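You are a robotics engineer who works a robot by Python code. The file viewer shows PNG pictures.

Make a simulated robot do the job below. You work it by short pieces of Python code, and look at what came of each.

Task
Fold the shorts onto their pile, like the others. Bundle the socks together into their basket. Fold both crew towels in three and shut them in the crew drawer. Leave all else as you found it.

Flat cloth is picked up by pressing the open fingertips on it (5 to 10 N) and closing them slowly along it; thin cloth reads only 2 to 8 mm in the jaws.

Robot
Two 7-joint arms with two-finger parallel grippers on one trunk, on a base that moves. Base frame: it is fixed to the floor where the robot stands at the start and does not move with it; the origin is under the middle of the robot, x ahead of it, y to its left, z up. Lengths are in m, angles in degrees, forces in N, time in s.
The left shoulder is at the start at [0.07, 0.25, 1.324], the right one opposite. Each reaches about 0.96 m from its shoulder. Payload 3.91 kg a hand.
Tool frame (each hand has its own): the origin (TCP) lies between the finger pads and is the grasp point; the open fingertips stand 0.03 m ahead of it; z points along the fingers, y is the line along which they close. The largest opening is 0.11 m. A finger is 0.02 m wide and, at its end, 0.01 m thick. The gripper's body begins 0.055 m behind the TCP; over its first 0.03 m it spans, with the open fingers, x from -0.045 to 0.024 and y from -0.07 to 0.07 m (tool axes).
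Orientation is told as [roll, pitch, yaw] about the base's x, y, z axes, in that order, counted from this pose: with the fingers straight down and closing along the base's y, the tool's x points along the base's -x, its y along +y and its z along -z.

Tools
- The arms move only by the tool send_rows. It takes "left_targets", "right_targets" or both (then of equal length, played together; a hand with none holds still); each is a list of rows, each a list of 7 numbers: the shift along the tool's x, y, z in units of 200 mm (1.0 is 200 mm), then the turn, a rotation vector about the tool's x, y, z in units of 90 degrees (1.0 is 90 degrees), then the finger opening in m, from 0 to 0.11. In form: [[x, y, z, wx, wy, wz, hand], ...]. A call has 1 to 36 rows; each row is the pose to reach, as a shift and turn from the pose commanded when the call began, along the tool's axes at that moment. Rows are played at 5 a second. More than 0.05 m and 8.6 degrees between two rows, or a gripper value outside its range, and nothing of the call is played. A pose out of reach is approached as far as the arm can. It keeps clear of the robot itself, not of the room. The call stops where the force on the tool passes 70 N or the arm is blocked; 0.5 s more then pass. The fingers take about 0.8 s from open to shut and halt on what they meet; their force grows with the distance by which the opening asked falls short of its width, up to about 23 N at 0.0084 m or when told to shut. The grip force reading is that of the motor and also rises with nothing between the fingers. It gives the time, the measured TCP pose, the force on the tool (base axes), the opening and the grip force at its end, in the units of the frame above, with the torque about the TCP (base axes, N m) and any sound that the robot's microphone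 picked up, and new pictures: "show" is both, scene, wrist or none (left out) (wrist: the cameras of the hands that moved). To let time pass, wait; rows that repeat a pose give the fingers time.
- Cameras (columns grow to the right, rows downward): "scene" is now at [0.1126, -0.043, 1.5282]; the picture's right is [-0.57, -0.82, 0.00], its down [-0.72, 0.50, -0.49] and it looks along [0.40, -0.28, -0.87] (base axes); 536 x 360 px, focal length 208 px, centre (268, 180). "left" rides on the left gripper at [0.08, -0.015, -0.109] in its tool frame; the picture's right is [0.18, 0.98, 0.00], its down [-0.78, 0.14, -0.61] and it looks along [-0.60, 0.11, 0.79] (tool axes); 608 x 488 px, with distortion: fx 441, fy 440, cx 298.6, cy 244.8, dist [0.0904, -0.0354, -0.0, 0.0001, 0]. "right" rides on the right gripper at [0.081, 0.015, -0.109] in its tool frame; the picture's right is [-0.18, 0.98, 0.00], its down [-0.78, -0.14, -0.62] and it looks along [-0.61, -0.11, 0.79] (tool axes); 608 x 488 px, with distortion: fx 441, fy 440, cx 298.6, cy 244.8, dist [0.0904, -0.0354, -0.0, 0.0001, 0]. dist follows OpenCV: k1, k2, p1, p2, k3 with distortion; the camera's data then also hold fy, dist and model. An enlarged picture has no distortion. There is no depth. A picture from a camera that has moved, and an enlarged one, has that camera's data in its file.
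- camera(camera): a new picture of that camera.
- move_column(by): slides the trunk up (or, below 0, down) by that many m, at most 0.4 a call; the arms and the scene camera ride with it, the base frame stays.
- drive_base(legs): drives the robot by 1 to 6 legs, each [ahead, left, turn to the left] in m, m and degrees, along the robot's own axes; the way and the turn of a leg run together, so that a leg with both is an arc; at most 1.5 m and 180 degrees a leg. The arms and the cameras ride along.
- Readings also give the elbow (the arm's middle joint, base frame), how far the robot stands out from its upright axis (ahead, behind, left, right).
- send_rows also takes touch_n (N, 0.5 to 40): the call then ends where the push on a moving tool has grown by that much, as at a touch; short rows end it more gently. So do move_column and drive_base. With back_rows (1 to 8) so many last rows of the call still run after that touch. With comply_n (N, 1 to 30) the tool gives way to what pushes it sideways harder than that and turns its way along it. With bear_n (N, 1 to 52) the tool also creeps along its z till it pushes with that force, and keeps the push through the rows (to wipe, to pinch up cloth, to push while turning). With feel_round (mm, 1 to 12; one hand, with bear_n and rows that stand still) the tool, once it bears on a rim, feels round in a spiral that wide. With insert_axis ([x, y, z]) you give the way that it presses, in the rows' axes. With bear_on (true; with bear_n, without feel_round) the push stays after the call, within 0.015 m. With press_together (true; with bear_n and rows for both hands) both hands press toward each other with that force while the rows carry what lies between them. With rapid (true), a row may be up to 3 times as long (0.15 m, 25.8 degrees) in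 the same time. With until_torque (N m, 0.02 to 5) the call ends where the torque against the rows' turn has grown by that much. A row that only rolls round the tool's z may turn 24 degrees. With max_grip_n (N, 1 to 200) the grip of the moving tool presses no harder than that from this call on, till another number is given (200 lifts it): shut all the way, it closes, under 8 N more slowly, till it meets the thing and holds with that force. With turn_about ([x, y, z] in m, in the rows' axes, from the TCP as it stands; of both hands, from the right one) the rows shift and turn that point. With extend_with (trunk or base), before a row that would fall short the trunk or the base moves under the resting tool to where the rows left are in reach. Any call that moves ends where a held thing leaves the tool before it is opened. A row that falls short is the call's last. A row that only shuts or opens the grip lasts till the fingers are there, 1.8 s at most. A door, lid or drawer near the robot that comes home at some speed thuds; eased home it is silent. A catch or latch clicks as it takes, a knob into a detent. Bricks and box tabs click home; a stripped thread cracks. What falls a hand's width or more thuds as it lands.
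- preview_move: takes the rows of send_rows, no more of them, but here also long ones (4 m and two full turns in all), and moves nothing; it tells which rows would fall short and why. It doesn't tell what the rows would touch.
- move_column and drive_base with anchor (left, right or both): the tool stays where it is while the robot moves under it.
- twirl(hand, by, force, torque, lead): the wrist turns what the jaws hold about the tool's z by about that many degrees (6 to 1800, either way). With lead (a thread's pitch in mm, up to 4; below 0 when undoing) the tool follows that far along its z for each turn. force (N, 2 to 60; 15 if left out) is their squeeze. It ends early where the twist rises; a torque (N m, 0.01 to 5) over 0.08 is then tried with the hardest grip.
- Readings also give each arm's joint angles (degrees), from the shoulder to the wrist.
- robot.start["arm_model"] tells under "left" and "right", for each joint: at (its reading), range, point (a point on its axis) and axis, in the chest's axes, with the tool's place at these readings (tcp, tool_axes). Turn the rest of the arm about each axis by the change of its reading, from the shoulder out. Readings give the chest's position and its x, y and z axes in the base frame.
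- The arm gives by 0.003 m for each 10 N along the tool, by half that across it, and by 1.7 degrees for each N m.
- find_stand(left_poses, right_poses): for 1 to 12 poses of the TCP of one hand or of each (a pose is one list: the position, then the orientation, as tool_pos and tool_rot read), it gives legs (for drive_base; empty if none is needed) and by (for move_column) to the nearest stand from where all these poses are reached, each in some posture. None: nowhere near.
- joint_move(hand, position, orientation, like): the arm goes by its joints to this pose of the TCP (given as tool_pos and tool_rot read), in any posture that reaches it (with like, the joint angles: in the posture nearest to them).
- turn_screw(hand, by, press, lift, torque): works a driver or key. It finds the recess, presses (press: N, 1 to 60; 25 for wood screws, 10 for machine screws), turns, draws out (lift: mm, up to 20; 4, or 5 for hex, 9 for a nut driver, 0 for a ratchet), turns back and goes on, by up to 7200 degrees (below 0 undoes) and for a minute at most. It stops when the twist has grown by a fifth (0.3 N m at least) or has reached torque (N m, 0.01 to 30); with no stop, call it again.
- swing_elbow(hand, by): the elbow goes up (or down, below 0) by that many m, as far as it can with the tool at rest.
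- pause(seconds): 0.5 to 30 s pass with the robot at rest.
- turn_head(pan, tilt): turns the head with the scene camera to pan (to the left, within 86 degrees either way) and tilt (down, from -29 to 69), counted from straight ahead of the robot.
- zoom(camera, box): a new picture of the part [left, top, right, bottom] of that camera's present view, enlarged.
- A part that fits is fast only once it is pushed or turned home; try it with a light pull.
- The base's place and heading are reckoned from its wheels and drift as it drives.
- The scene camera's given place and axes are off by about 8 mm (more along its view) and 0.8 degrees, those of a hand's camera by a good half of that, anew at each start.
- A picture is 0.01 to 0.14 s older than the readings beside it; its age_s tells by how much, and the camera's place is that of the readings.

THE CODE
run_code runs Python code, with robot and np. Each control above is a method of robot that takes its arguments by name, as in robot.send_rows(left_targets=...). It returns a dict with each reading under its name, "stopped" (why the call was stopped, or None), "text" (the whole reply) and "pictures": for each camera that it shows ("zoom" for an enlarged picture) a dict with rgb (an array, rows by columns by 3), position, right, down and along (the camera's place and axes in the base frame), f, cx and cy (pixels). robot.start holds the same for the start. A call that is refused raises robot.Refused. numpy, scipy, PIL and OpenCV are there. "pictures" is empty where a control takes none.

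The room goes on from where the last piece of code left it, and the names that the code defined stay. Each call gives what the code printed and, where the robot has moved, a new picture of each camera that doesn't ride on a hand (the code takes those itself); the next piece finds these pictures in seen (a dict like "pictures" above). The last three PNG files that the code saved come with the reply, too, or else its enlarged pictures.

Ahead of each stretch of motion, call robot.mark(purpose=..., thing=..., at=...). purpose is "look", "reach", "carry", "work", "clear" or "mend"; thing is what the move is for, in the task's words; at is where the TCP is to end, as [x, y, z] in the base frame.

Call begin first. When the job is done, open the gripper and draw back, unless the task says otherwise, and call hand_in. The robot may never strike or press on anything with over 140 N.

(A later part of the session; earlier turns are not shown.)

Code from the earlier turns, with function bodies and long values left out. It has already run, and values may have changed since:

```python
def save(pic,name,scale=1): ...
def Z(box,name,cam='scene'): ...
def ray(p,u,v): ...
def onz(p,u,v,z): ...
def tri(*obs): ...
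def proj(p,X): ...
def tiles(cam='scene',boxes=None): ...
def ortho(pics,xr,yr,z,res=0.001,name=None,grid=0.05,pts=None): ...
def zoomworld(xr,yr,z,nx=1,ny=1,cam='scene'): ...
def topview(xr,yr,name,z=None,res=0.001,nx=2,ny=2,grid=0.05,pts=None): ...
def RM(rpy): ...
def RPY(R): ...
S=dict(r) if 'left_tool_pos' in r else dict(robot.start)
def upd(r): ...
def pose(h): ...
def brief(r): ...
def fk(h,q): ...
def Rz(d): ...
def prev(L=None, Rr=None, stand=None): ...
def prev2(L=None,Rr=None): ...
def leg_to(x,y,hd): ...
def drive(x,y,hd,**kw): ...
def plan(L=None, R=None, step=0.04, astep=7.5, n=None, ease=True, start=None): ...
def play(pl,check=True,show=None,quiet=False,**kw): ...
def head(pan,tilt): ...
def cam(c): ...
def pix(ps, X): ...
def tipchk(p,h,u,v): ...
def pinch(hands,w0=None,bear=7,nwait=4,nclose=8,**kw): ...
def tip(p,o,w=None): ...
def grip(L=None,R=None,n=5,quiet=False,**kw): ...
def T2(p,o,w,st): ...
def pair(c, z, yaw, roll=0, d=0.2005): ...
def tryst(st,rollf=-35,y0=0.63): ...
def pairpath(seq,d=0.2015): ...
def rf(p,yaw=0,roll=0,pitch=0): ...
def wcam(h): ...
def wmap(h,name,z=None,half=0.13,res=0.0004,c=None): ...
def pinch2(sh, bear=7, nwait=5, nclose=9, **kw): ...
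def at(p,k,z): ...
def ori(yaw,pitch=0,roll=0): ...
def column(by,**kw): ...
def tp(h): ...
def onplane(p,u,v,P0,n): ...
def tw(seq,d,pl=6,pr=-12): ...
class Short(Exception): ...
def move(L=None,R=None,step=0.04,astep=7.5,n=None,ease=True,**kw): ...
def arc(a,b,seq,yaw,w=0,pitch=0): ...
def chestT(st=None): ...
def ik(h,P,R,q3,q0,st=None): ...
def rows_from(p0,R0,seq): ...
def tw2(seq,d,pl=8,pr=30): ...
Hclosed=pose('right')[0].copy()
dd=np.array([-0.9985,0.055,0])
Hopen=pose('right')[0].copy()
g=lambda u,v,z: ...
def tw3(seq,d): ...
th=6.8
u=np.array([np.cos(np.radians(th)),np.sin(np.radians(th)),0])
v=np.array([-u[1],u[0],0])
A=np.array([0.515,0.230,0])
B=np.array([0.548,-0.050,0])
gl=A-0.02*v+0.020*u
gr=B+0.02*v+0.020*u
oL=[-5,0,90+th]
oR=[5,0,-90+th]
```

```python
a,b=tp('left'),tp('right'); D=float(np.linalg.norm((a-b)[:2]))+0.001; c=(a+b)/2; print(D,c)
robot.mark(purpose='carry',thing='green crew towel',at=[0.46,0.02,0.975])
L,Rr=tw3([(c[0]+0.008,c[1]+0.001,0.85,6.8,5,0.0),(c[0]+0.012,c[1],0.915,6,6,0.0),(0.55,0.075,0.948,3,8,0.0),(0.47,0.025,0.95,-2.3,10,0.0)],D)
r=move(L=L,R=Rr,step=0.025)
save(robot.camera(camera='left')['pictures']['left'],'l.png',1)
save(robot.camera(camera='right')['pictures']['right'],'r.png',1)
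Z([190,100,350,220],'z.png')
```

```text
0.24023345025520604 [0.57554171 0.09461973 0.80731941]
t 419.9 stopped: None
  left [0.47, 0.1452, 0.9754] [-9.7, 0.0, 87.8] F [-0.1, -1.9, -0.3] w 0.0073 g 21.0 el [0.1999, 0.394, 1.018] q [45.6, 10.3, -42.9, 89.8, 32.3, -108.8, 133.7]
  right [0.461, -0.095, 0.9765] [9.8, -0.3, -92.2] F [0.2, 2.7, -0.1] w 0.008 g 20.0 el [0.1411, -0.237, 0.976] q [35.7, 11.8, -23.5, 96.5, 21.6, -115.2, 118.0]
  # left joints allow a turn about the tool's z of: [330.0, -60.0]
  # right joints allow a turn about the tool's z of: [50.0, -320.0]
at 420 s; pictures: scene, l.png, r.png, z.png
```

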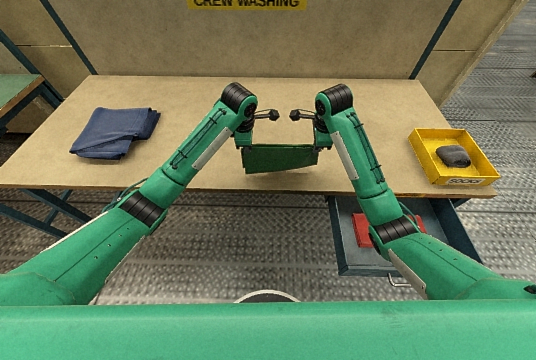

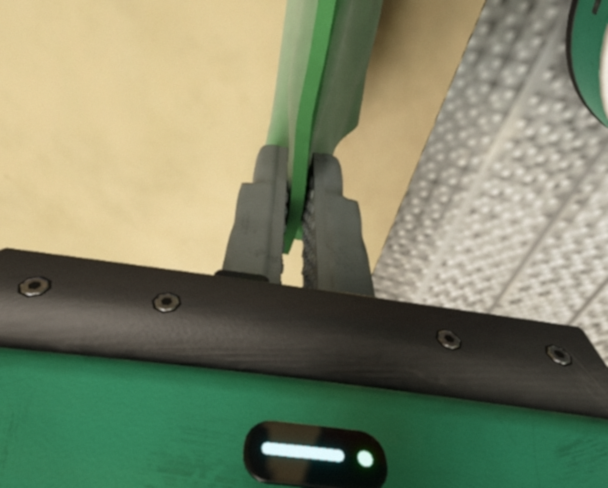

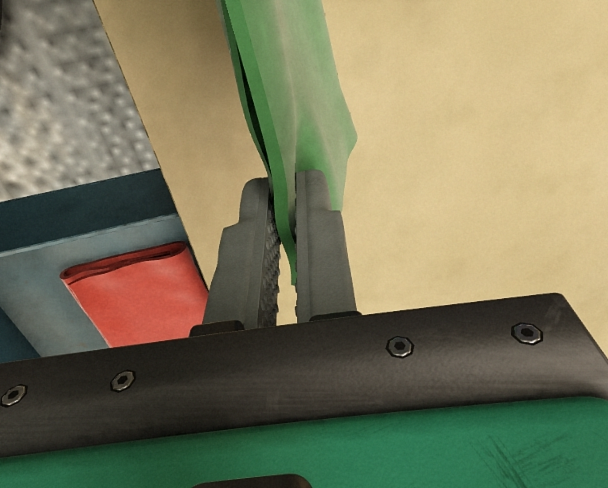

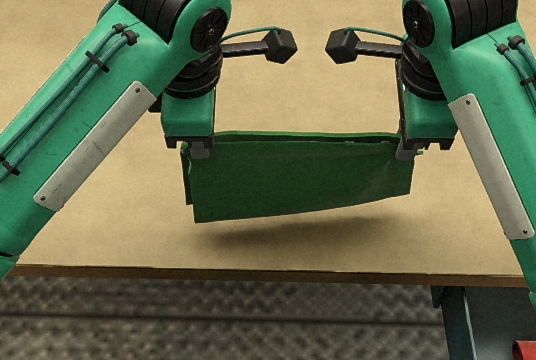

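```python
Z([232,132,328,190],'z.png')
import PIL.Image as I
im=I.open('z.png'); a_=np.asarray(im).astype(float)/255
I.fromarray((np.clip(a_**0.6,0,1)*255).astype('uint8')).resize((im.width*2,im.height*2),I.LANCZOS).save('z.png')
```

```text
at 422 s; pictures: z.png
```

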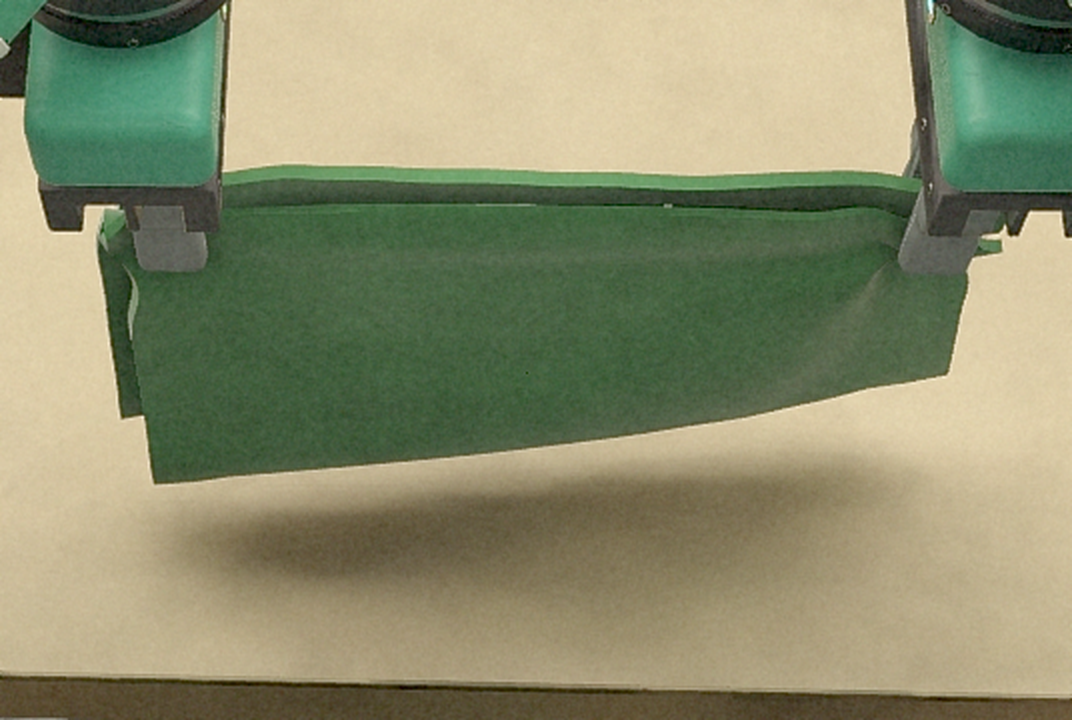

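```python
robot.mark(purpose='carry',thing='green crew towel',at=[0.465,-0.40,0.975])
drive(-0.167,-0.325,-1.0)
print(tp('left'),tp('right'))
topview((0.05,0.42),(-0.68,-0.15),'d.png',z=0.672,res=0.0007)
Z([232,132,328,190],'z.png')
save(robot.camera(camera='left')['pictures']['left'],'l.png',1)
```

```text
base [-0.1674, -0.3313, -1.2] [0.68, 0.29, 0.38, 0.4]
[ 0.47925212 -0.28236892  0.94512894] [ 0.46929692 -0.52282583  0.94683794]
at 425 s; pictures: scene, d.png, z.png, l.png
```

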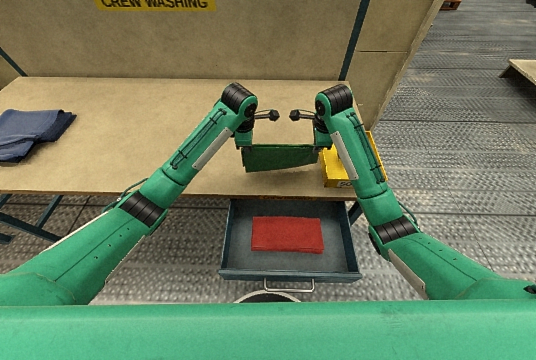

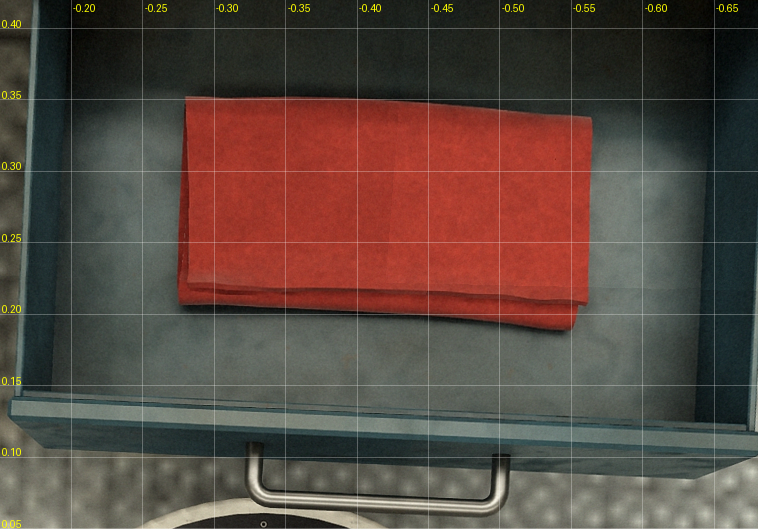

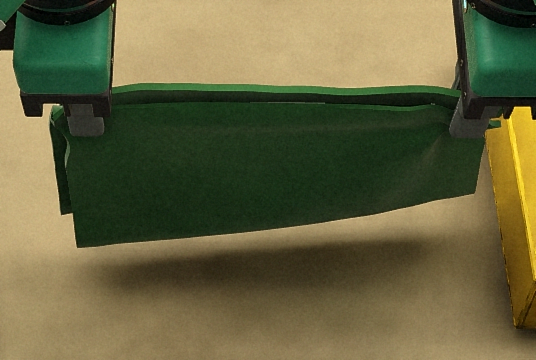

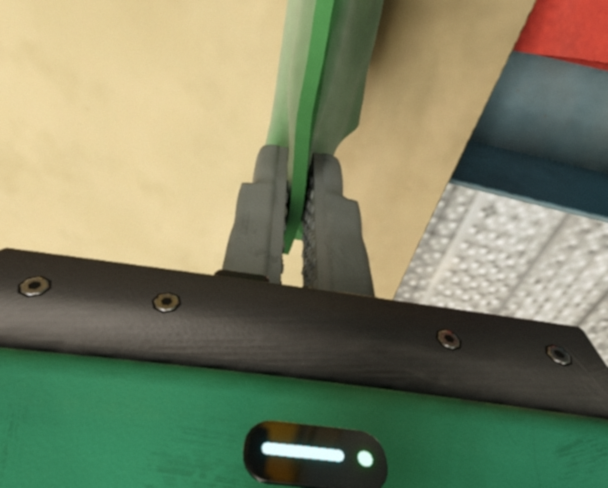

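```python
pz=robot.zoom(camera='scene',box=[232,132,328,190])['pictures']['zoom']
wl=wcam('left'); wr=wcam('right')
save(wr,'r.png',1)
for px in [(77,246),(476,193)]:
    for z in (0.82,0.83,0.84,0.85,0.86):
        print(px,z,np.round(onz(pz,*px,z),3))
```

```text
(77, 246) 0.82 [ 0.478 -0.256  0.82 ]
(77, 246) 0.83 [ 0.47  -0.257  0.83 ]
(77, 246) 0.84 [ 0.463 -0.259  0.84 ]
(77, 246) 0.85 [ 0.455 -0.26   0.85 ]
(77, 246) 0.86 [ 0.448 -0.261  0.86 ]
(476, 193) 0.82 [ 0.521 -0.554  0.82 ]
(476, 193) 0.83 [ 0.513 -0.551  0.83 ]
(476, 193) 0.84 [ 0.505 -0.547  0.84 ]
(476, 193) 0.85 [ 0.497 -0.544  0.85 ]
(476, 193) 0.86 [ 0.489 -0.541  0.86 ]
at 425 s; pictures: r.png
```

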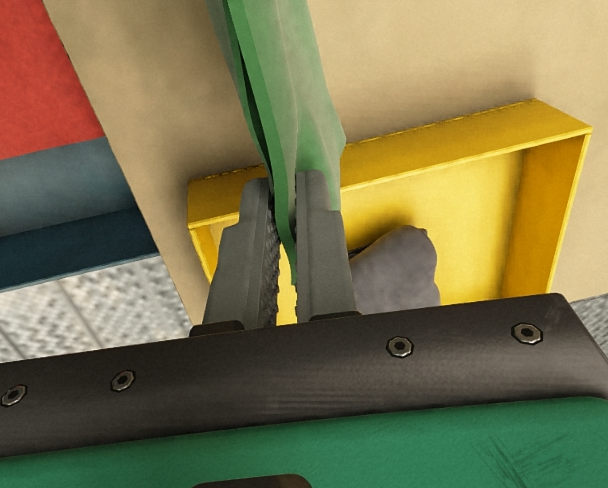

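```python
print(tri((pz,77,246),(wl,360,127)))
print(tri((pz,476,193),(wr,346,142)))
```

```text
(array([ 0.45840274, -0.262379  ,  0.843319  ]), [0.0037, 0.0037])
(array([ 0.51254519, -0.55577599,  0.83593253]), [0.007, 0.007])
at 425 s; pictures: none, as the robot has not moved
```

```python
robot.mark(purpose='carry',thing='green crew towel',at=[0.33,-0.423,0.85])
L,Rr=tw3([(0.44,-0.402,0.90,-2.8,14,0.0),(0.38,-0.405,0.865,-2.8,18,0.0),(0.338,-0.421,0.82,-2.8,18,0.0)],D)
r=move(L=L,R=Rr,step=0.02)
print(tp('left'),tp('right'))
pz=Z([225,170,345,250],'z.png')
wl=wcam('left'); wr=wcam('right')
save(wl,'l.png',1); save(wr,'r.png',1)
```

```text
t 429.0 stopped: None
  left [0.3342, -0.2995, 0.8494] [-17.9, 0.3, 87.3] F [0.3, -1.9, 0.0] w 0.0073 g 21.0 el [0.0871, 0.0108, 0.937] q [24.8, 16.5, -53.4, 107.3, 15.7, -97.1, 144.4]
  right [0.3231, -0.5403, 0.8485] [17.9, 0.0, -92.7] F [0.3, 3.2, 0.3] w 0.008 g 19.2 el [-0.0389, -0.7171, 0.9121] q [6.8, 20.5, -25.2, 115.9, 12.9, -96.6, 122.4]
  # left joints allow a turn about the tool's z of: [360.0, -60.0]
  # right joints allow a turn about the tool's z of: [80.0, -360.0]
[ 0.34340342 -0.30008366  0.82085256] [ 0.33231046 -0.54073435  0.81995217]
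at 429 s; pictures: scene, z.png, l.png, r.png
```

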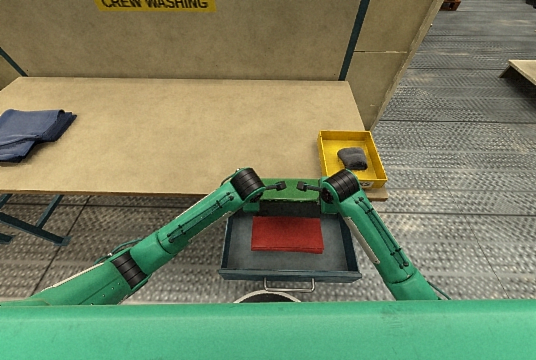

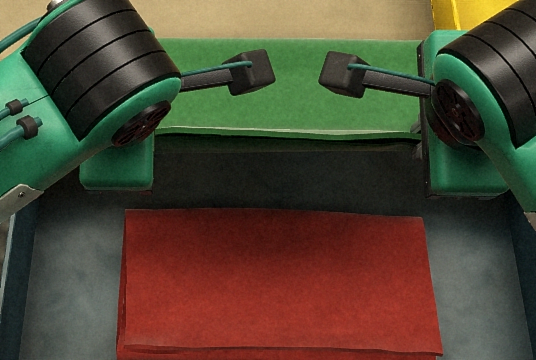

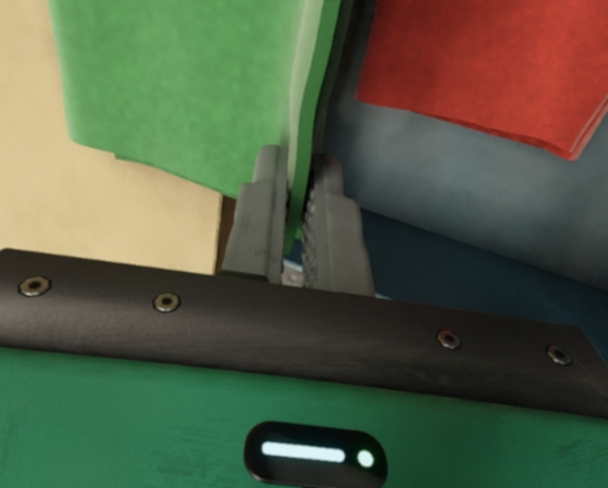

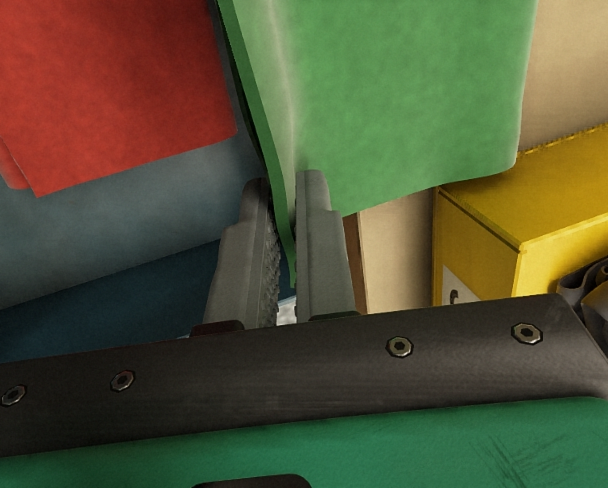

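```python
robot.mark(purpose='carry',thing='green crew towel',at=[0.245,-0.423,0.775])
L,Rr=tw3([(0.295,-0.422,0.795,-2.8,18,0.0),(0.265,-0.422,0.77,-2.8,18,0.0),(0.254,-0.422,0.748,-2.8,18,0.0)],D)
r=move(L=L,R=Rr,step=0.013)
print(tp('left'),tp('right'))
pz=Z([225,185,345,265],'z.png')
wl=wcam('left'); wr=wcam('right')
save(wl,'l.png',1); save(wr,'r.png',1)
```

```text
t 431.6 stopped: None
  left [0.2507, -0.3008, 0.7765] [-17.8, -0.2, 87.3] F [0.4, -1.7, 0.0] w 0.0073 g 21.3 el [0.0211, 0.029, 0.9161] q [14.8, 19.1, -59.4, 109.0, 7.0, -90.5, 149.6]
  right [0.2383, -0.5411, 0.7758] [17.9, -0.1, -92.7] F [0.4, 2.8, 0.2] w 0.008 g 18.7 el [-0.1311, -0.7377, 0.916] q [-7.3, 24.0, -27.6, 118.1, 7.0, -84.9, 126.1]
  # left joints allow a turn about the tool's z of: [360.0, -60.0]
  # right joints allow a turn about the tool's z of: [80.0, -360.0]
[ 0.25986538 -0.30113241  0.74793629] [ 0.24750812 -0.54158412  0.74725221]
at 432 s; pictures: scene, z.png, l.png, r.png
```

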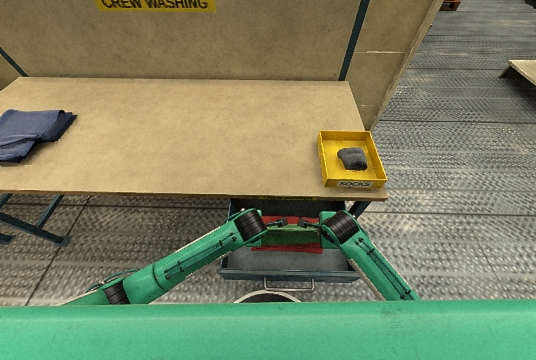

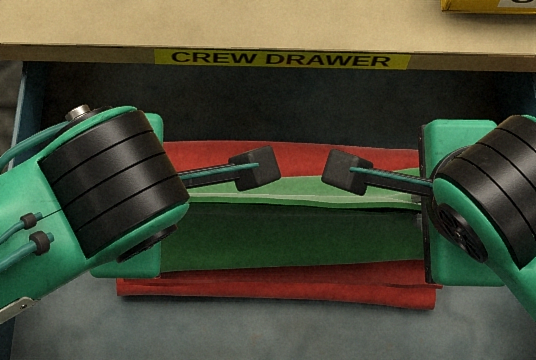

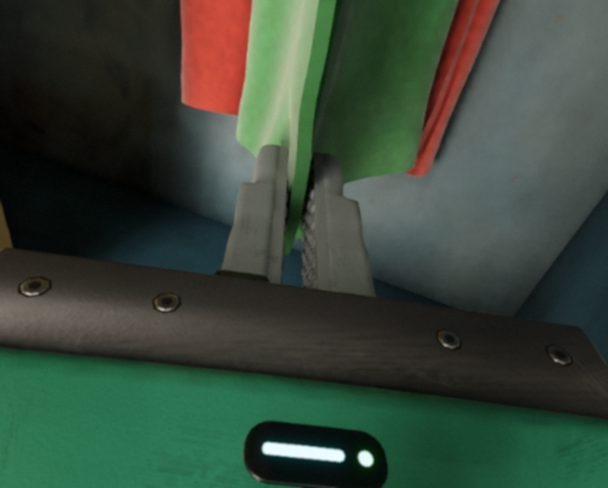

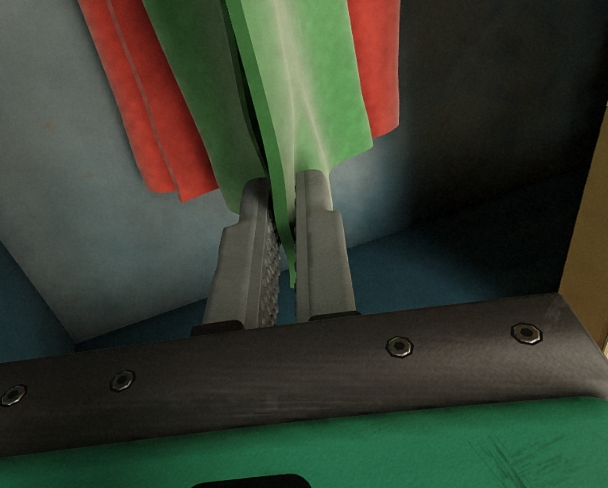

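```python
robot.mark(purpose='mend',thing='green crew towel',at=[0.33,-0.423,0.833])
L,Rr=tw3([(0.262,-0.422,0.785,-2.8,18,0.0),(0.295,-0.422,0.808,-2.8,18,0.0),(0.34,-0.422,0.806,-2.8,20,0.0)],D)
r=move(L=L,R=Rr,step=0.013)
print(tp('left'),tp('right'))
pz=robot.zoom(camera='scene',box=[225,180,345,260])['pictures']['zoom']
I.fromarray((np.clip((pz['rgb']/255.)**0.6,0,1)*255).astype('uint8')).resize((1072,720),I.LANCZOS).save('z.png')
wl=wcam('left'); wr=wcam('right')
save(wl,'l.png',1); save(wr,'r.png',1)
```

```text
t 434.3 stopped: None
  left [0.3362, -0.3023, 0.8343] [-20.1, 0.1, 87.0] F [0.2, -0.3, -0.3] w 0.0073 g 21.4 el [0.0801, 0.011, 0.9352] q [23.8, 16.6, -54.5, 105.8, 12.9, -93.5, 144.5]
  right [0.3244, -0.542, 0.835] [20.0, 0.2, -93.1] F [0.0, 1.9, 0.1] w 0.008 g 19.2 el [-0.0489, -0.7202, 0.912] q [5.3, 21.0, -25.5, 114.9, 11.2, -92.3, 122.8]
  # left joints allow a turn about the tool's z of: [360.0, -60.0]
  # right joints allow a turn about the tool's z of: [80.0, -360.0]
[ 0.34649309 -0.30288868  0.80612722] [ 0.33465091 -0.54245662  0.80680939]
at 435 s; pictures: scene, z.png, l.png, r.png
```

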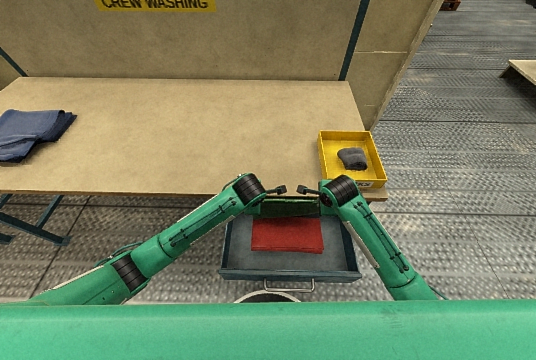

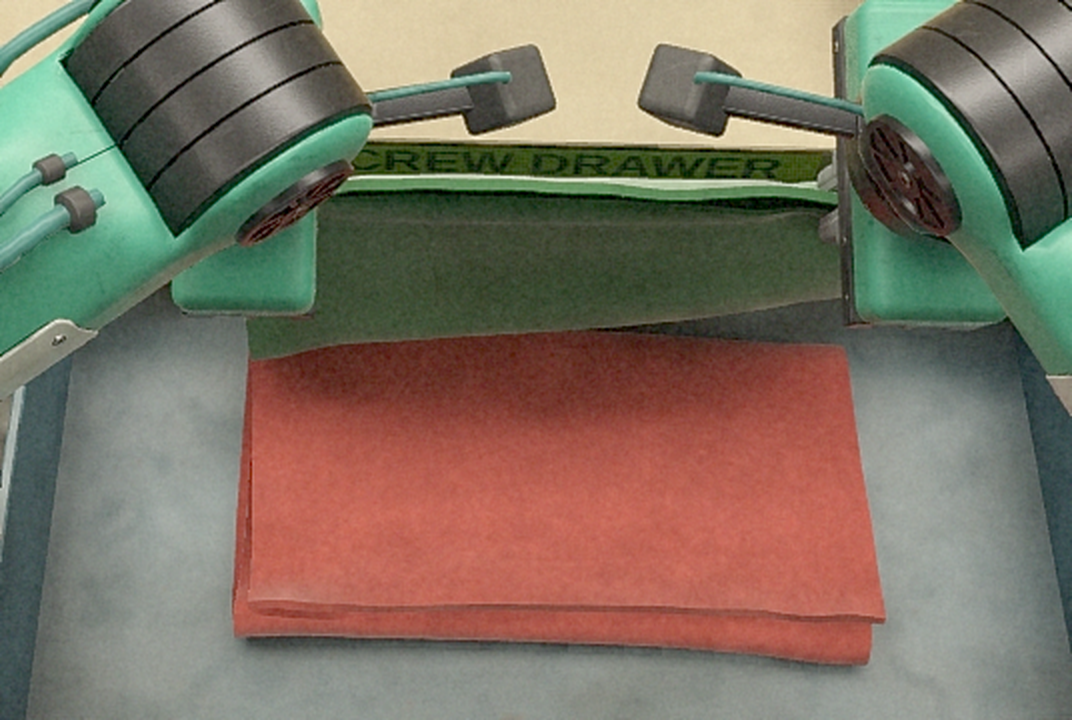

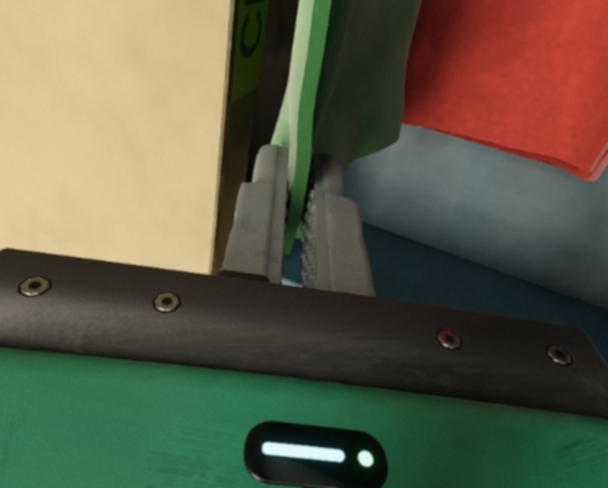

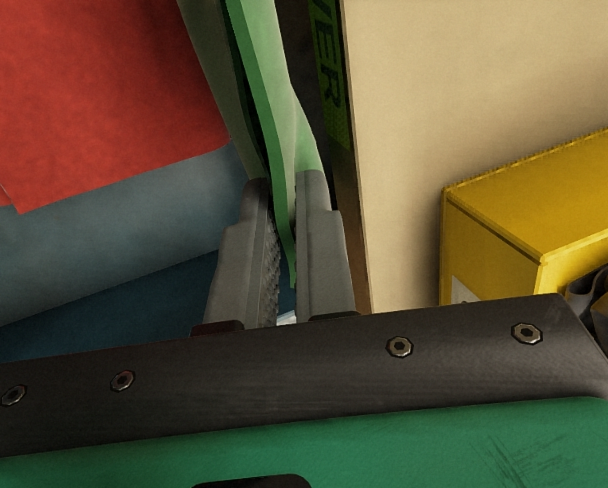

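```python
print('green LB',tri((pz,250/2,360/2),(wl,400,140)))
print('red near-left',tri((pz,235/2,636/2),(wl,592,180)))
print('red far-right',tri((pz,846/2,349/2),(wr,228,143)))
for z in (0.69,0.70,0.71): print(np.round(onz(pz,840/2,298/2,z),3), np.round(onz(pz,600/2,328/2,z),3))
```

```text
green LB (array([ 0.32113478, -0.28376818,  0.70238939]), [0.0032, 0.0032])
red near-left (array([ 0.21011252, -0.2747206 ,  0.66225253]), [0.0002, 0.0002])
red far-right (array([ 0.32828502, -0.56075296,  0.69242447]), [0.0019, 0.0019])
[ 0.355 -0.561  0.69 ] [ 0.342 -0.445  0.69 ]
[ 0.35  -0.558  0.7  ] [ 0.337 -0.444  0.7  ]
[ 0.345 -0.555  0.71 ] [ 0.332 -0.443  0.71 ]
at 435 s; pictures: none, as the robot has not moved
```

```python
robot.mark(purpose='carry',thing='green crew towel',at=[0.258,-0.423,0.787])
L,Rr=tw3([(0.341,-0.423,0.783,-2.8,20,0.0),(0.308,-0.423,0.776,-2.8,20,0.0),(0.268,-0.423,0.758,-2.8,18,0.0)],D)
r=move(L=L,R=Rr,step=0.008)
print(tp('left'),tp('right'))
def look3(box=[225,185,345,265]):
    global pz,wl,wr
    pz=robot.zoom(camera='scene',box=box)['pictures']['zoom']
    I.fromarray((np.clip((pz['rgb']/255.)**0.6,0,1)*255).astype('uint8')).resize((1072,720),I.LANCZOS).save('z.png')
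    wl=wcam('left'); wr=wcam('right')
    save(wl,'l.png',1); save(wr,'r.png',1)
look3()
```

```text
t 438.3 stopped: None
  left [0.2645, -0.3022, 0.7856] [-18.3, -0.1, 87.2] F [0.0, -0.9, 0.4] w 0.0073 g 21.5 el [0.0309, 0.0248, 0.9181] q [16.3, 18.6, -58.8, 108.8, 7.9, -91.2, 148.9]
  right [0.253, -0.5426, 0.7867] [18.5, 0.2, -92.5] F [0.3, 2.7, -0.1] w 0.008 g 18.9 el [-0.1191, -0.7381, 0.9148] q [-5.3, 24.0, -27.2, 118.1, 8.2, -85.8, 125.4]
  # left joints allow a turn about the tool's z of: [360.0, -60.0]
  # right joints allow a turn about the tool's z of: [80.0, -360.0]
[ 0.27391096 -0.3026105   0.75711728] [ 0.26251441 -0.54291601  0.75825046]
at 438 s; pictures: scene, z.png, l.png, r.png
```

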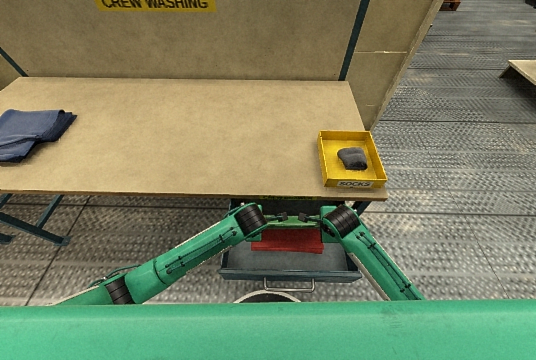

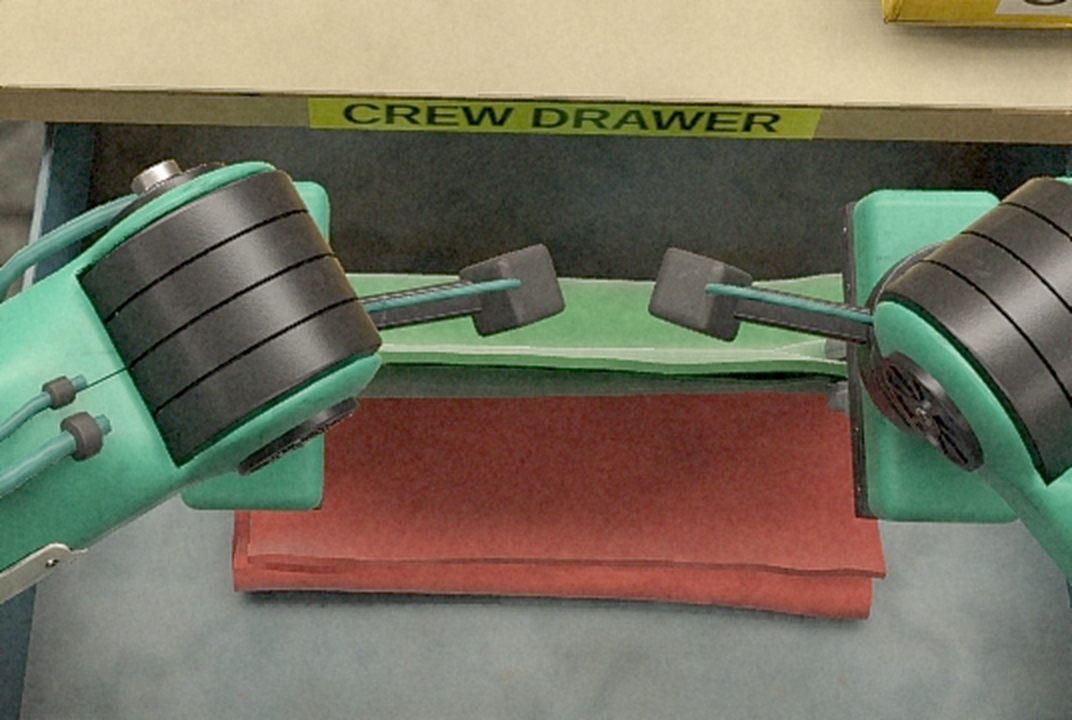

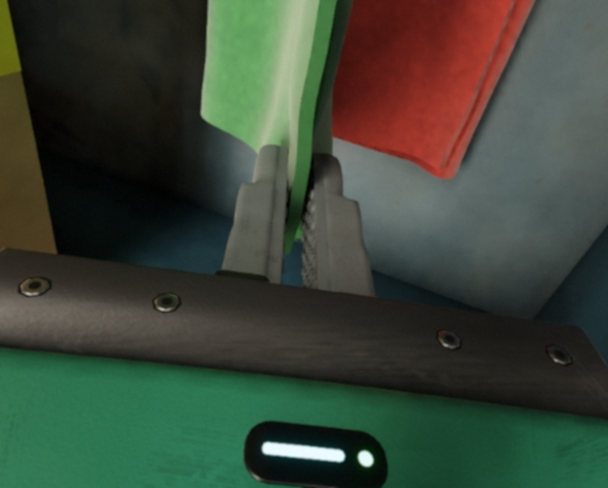

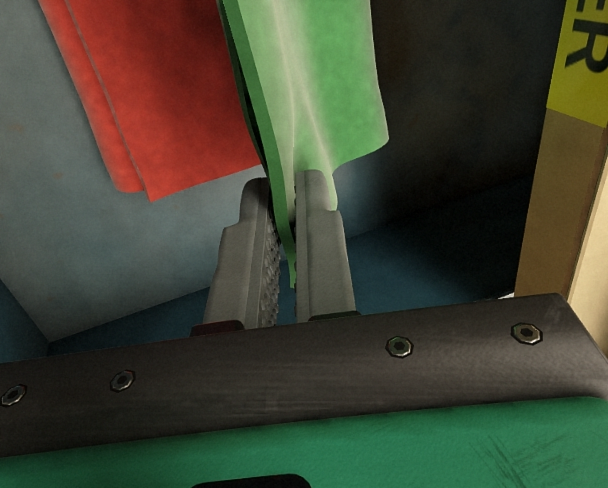

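```python
robot.mark(purpose='carry',thing='green crew towel',at=[0.222,-0.422,0.73])
L,Rr=tw3([(0.246,-0.423,0.732,-2.8,18,0.0),(0.230,-0.422,0.702,-2.8,18,0.0)],D)
r=move(L=L,R=Rr,step=0.01)
print(tp('left'),tp('right'))
look3()
```

```text
t 440.7 stopped: None
  left [0.2263, -0.3011, 0.7305] [-17.9, 0.1, 87.2] F [0.1, -1.6, -0.2] w 0.0073 g 21.5 el [-0.0021, 0.033, 0.9111] q [11.3, 19.7, -61.7, 105.4, 3.5, -84.4, 151.6]
  right [0.2134, -0.5417, 0.7302] [18.0, 0.0, -92.9] F [0.3, 2.8, 0.1] w 0.0077 g 18.7 el [-0.1579, -0.739, 0.92] q [-11.4, 24.4, -28.8, 114.4, 4.1, -77.3, 127.5]
  # left joints allow a turn about the tool's z of: [360.0, -60.0]
  # right joints allow a turn about the tool's z of: [80.0, -360.0]
[ 0.23550726 -0.30160019  0.70195221] [ 0.22265864 -0.54216902  0.7016683 ]
at 441 s; pictures: scene, z.png, l.png, r.png
```

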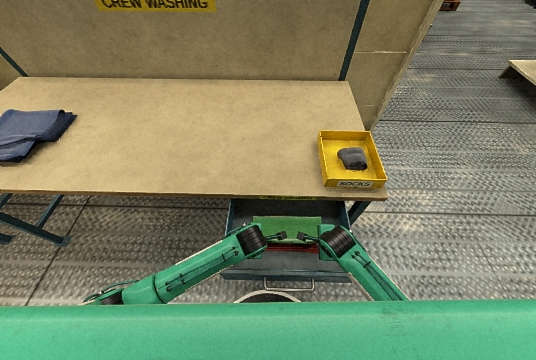

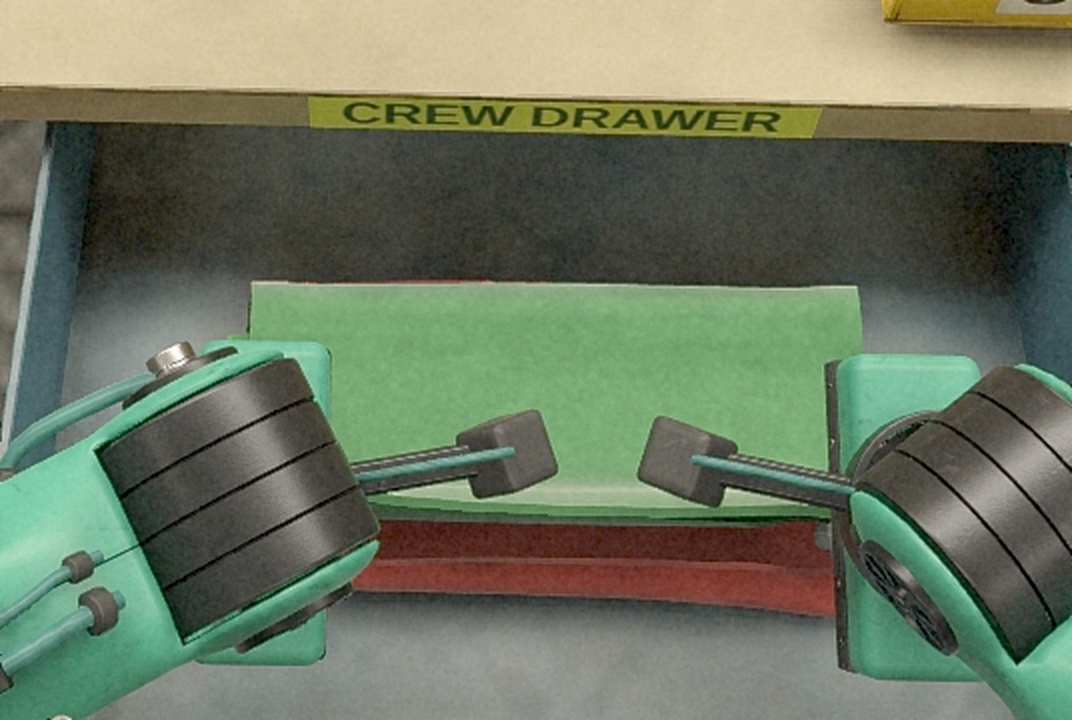

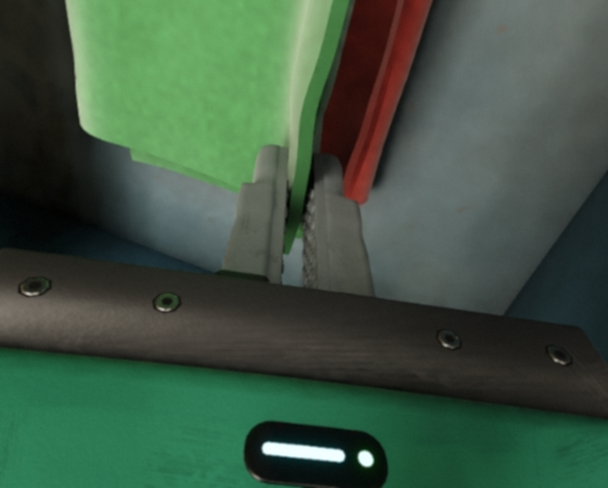

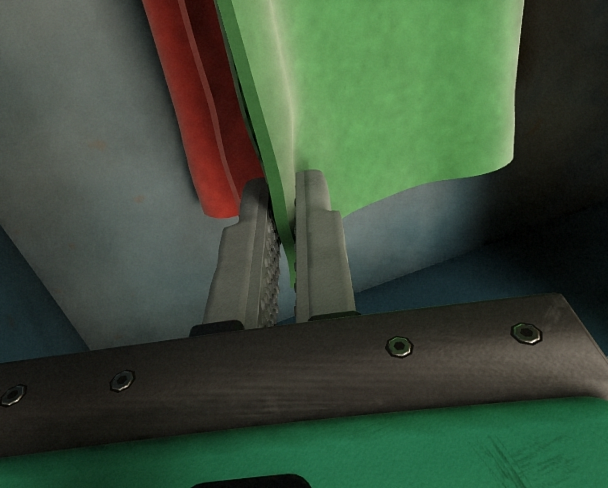

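```python
robot.mark(purpose='clear',thing='green crew towel',at=[0.22,-0.422,0.733])
L,Rr=tw3([(0.229,-0.422,0.704,-2.8,18,0.088)],D)
r=move(L=L,R=Rr,n=7)
print(tp('left'),tp('right'))
look3()
```

```text
t 443.5 stopped: None
  left [0.2258, -0.3014, 0.7331] [-17.9, 0.0, 87.3] F [0.1, 0.6, 0.2] w 0.0878 g 0.2 el [-0.0019, 0.0321, 0.9101] q [11.3, 19.6, -61.5, 105.8, 3.5, -84.9, 151.5]
  right [0.2146, -0.5419, 0.733] [17.6, -0.4, -92.8] F [0.0, 0.6, 0.2] w 0.0878 g 0.1 el [-0.1561, -0.738, 0.9191] q [-11.1, 24.3, -28.8, 114.5, 4.2, -78.4, 127.3]
  # left joints allow a turn about the tool's z of: [360.0, -60.0]
  # right joints allow a turn about the tool's z of: [80.0, -360.0]
[ 0.23501046 -0.30183435  0.70455217] [ 0.22365051 -0.54254252  0.70440498]
at 444 s; pictures: scene, z.png, l.png, r.png
```

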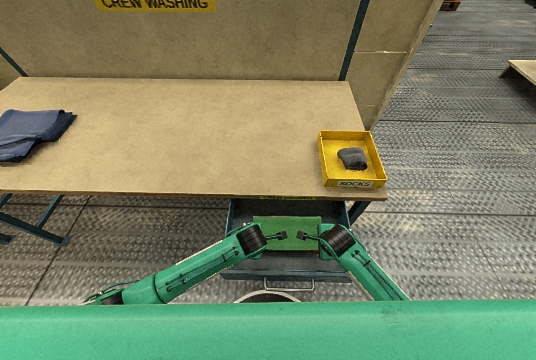

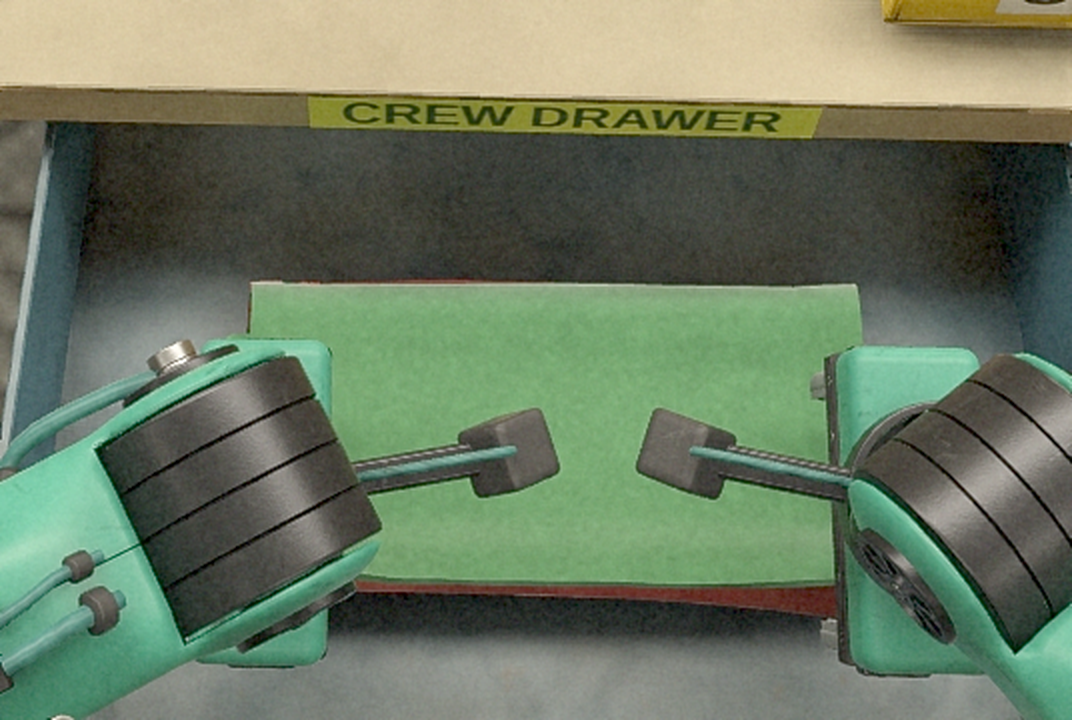

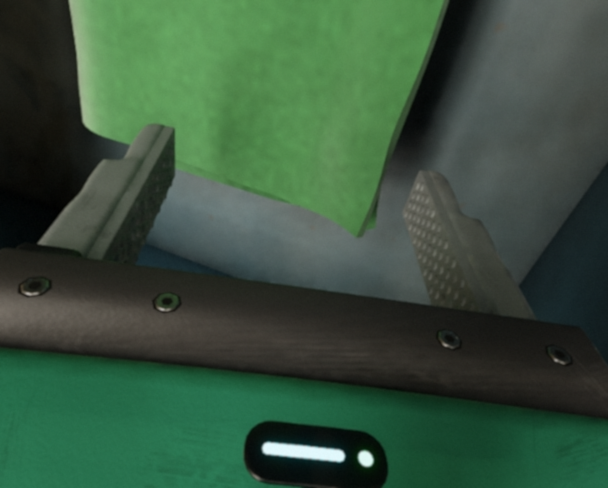

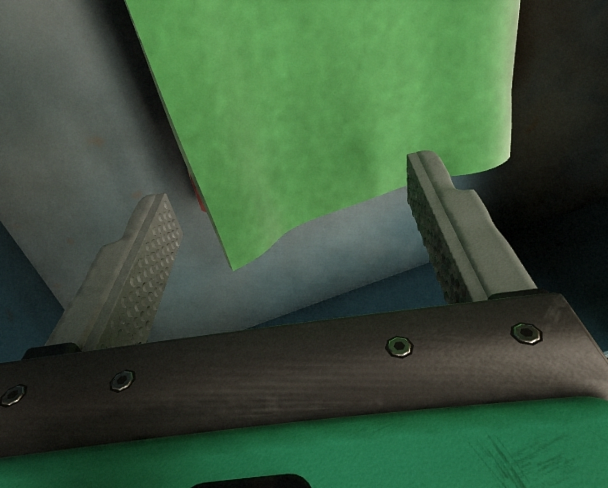

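```python
print(Hopen,Hclosed,dd,robot.start['left_tool_pos'],robot.start['left_tool_rot'],robot.start['right_tool_pos'],robot.start['right_tool_rot'])
topview((-0.02,0.20),(-0.60,-0.24),'h.png',z=0.715,res=0.0004,grid=0.02)
sh_=np.array([0,-0.004,0]); Ho=np.array(Hopen)+sh_; Hc=np.array(Hclosed)+sh_
st=(*S['robot x, y, heading'],0.0)
def TT(p,o,w):  # by TCP
    return (np.array(p,float),RM(o),w,st)
bar=Ho+RM([55,0,-91.5])[:,2]*0.013
print('bar',bar)
for ro in (45,50,55):
    o=[ro,0,-93]; z=RM(o)[:,2]; G=bar-z*0.013
    print(ro,G,prev2(None,[T2(np.array([0.22,-0.535,0.80]),[18,0,-92.8],0.08,st),T2(np.array([0.11,-0.46,0.815]),[32,0,-93],0.05,st),TT(G-0.05*z,o,0.036),TT(G,o,0.036),TT(G+(Hc-Ho)/2,o,0.036),TT(G+Hc-Ho,o,0.036)]))
```

```text
[ 0.0544 -0.4086  0.723 ] [ 0.3449 -0.4253  0.7227] [-0.9985  0.055   0.    ] [0.4232, -0.0239, 0.8703] [0.3, 0.1, 0.1] [0.3503, -0.4668, 0.8901] [-0.5, 0.2, -0.1]
bar [ 0.06504533 -0.41287876  0.71554351]
45 [ 0.05586554 -0.41239767  0.72473589] right hand would fall short: row 6 (row 6: the arm would meet the other arm; short by 0.082 m and 0.0 degrees; the last pose is in reach with the trunk moved by -0.1 m; with extend_with the robot looks for a place from which the rows are in reach)
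50 [ 0.0551004  -0.41235757  0.72389975] right hand would fall short: row 6 (row 6: the arm would meet the other arm; short by 0.067 m and 0.0 degrees; the last pose is in reach with the trunk moved by 0.05 m; with extend_with the robot looks for a place from which the rows are in reach)
55 [ 0.05441094 -0.41232143  0.723     ] right hand would fall short: row 6 (row 6: the arm would meet the other arm; short by 0.05 m and 0.0 degrees; the last pose is in reach with the trunk moved by 0.05 m; with extend_with the robot looks for a place from which the rows are in reach)
at 444 s; pictures: scene, h.png
```

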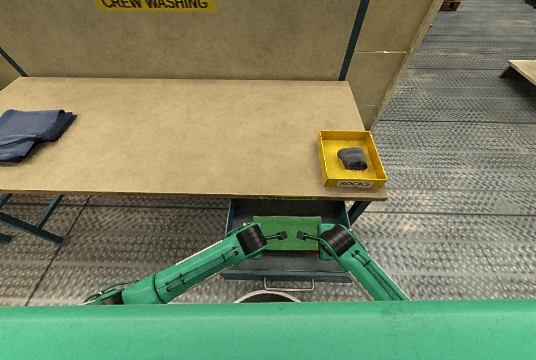

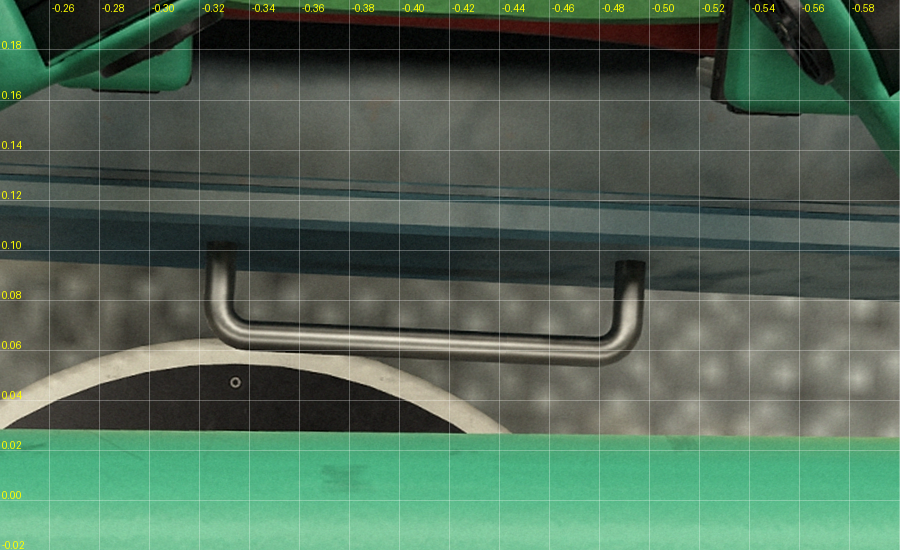

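```python
oH=[55,0,-92.5]; zH=RM(oH)[:,2]
G=np.array([0.0530,-0.4125,0.7235])
robot.mark(purpose='reach',thing='crew drawer',at=list(np.round(G,3)))
Lw=[tip(np.array([0.235,-0.30,0.80]),[-17,0,87.2],0.088),tip(np.array([0.25,-0.21,0.88]),[-10,0,80],0.088),tip(np.array([0.25,-0.06,0.93]),[0,0,65],0.088)]
Rw=[tip(np.array([0.222,-0.54,0.80]),[18,0,-92.8],0.08),tip(np.array([0.10,-0.46,0.81]),[37,0,-92.5],0.05),(G-0.045*zH,oH,0.034)]
r=move(L=Lw,R=Rw)
wr=wcam('right'); save(wr,'r.png',1)
topview((0.05,0.42),(-0.68,-0.15),'d.png',z=0.69,res=0.0007)
```

```text
t 447.2 stopped: None
  left [0.2496, -0.0605, 0.9599] [-0.2, -0.1, 64.7] F [0.3, 0.3, 0.0] w 0.0878 g 0.0 el [0.0409, 0.239, 1.0859] q [28.2, 56.3, -42.5, 130.0, 61.1, -101.5, 122.8]
  right [0.0168, -0.41, 0.7504] [54.9, 0.0, -92.5] F [-0.3, 2.0, 0.5] w 0.0336 g 0.1 el [-0.3869, -0.6349, 1.0111] q [-48.6, 10.0, -38.6, 112.3, -84.3, -41.0, 172.3]
  # left joints allow a turn about the tool's z of: [300.0, -50.0]
  # right joints allow a turn about the tool's z of: [0.0, -350.0]
at 447 s; pictures: scene, r.png, d.png
```

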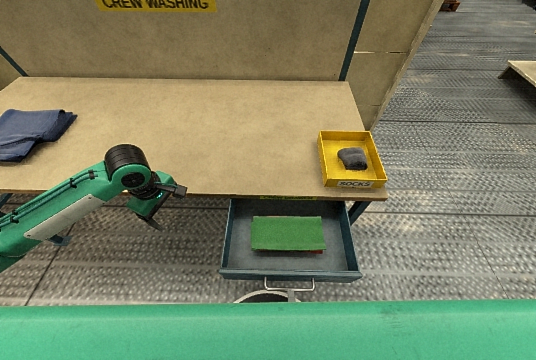

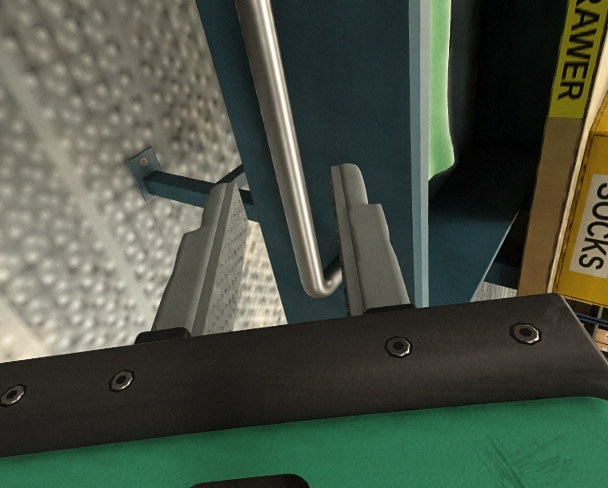

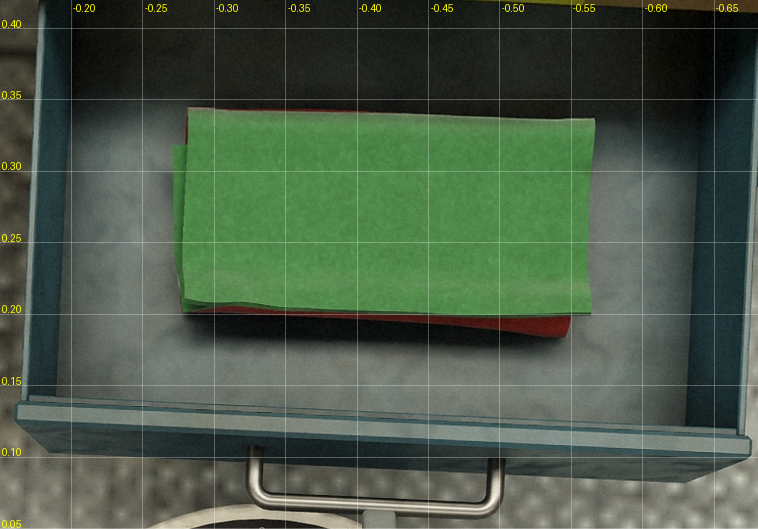

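```python
pz=robot.zoom(camera='scene',box=[243,205,333,265])['pictures']['zoom']
I.fromarray((np.clip((pz['rgb']/255.)**0.7,0,1)*255).astype('uint8')).resize((1072,720),I.LANCZOS).save('z.png')
print(tri((pz,*proj(pz,np.array([0.208,-0.28,0.69]))),(wl,360,235)))
for y in (-0.36,-0.41,-0.46):
    X=np.array([0.0645+(y+0.41)*0.045,y,0.7155]); print(y,np.round(proj(wr,X)))
```

```text
(array([ 0.20628794, -0.28031916,  0.69697906]), [0.0004, 0.0004])
-0.36 [258.  27.]
-0.41 [286. 155.]
-0.46 [306. 245.]
at 447 s; pictures: z.png
```

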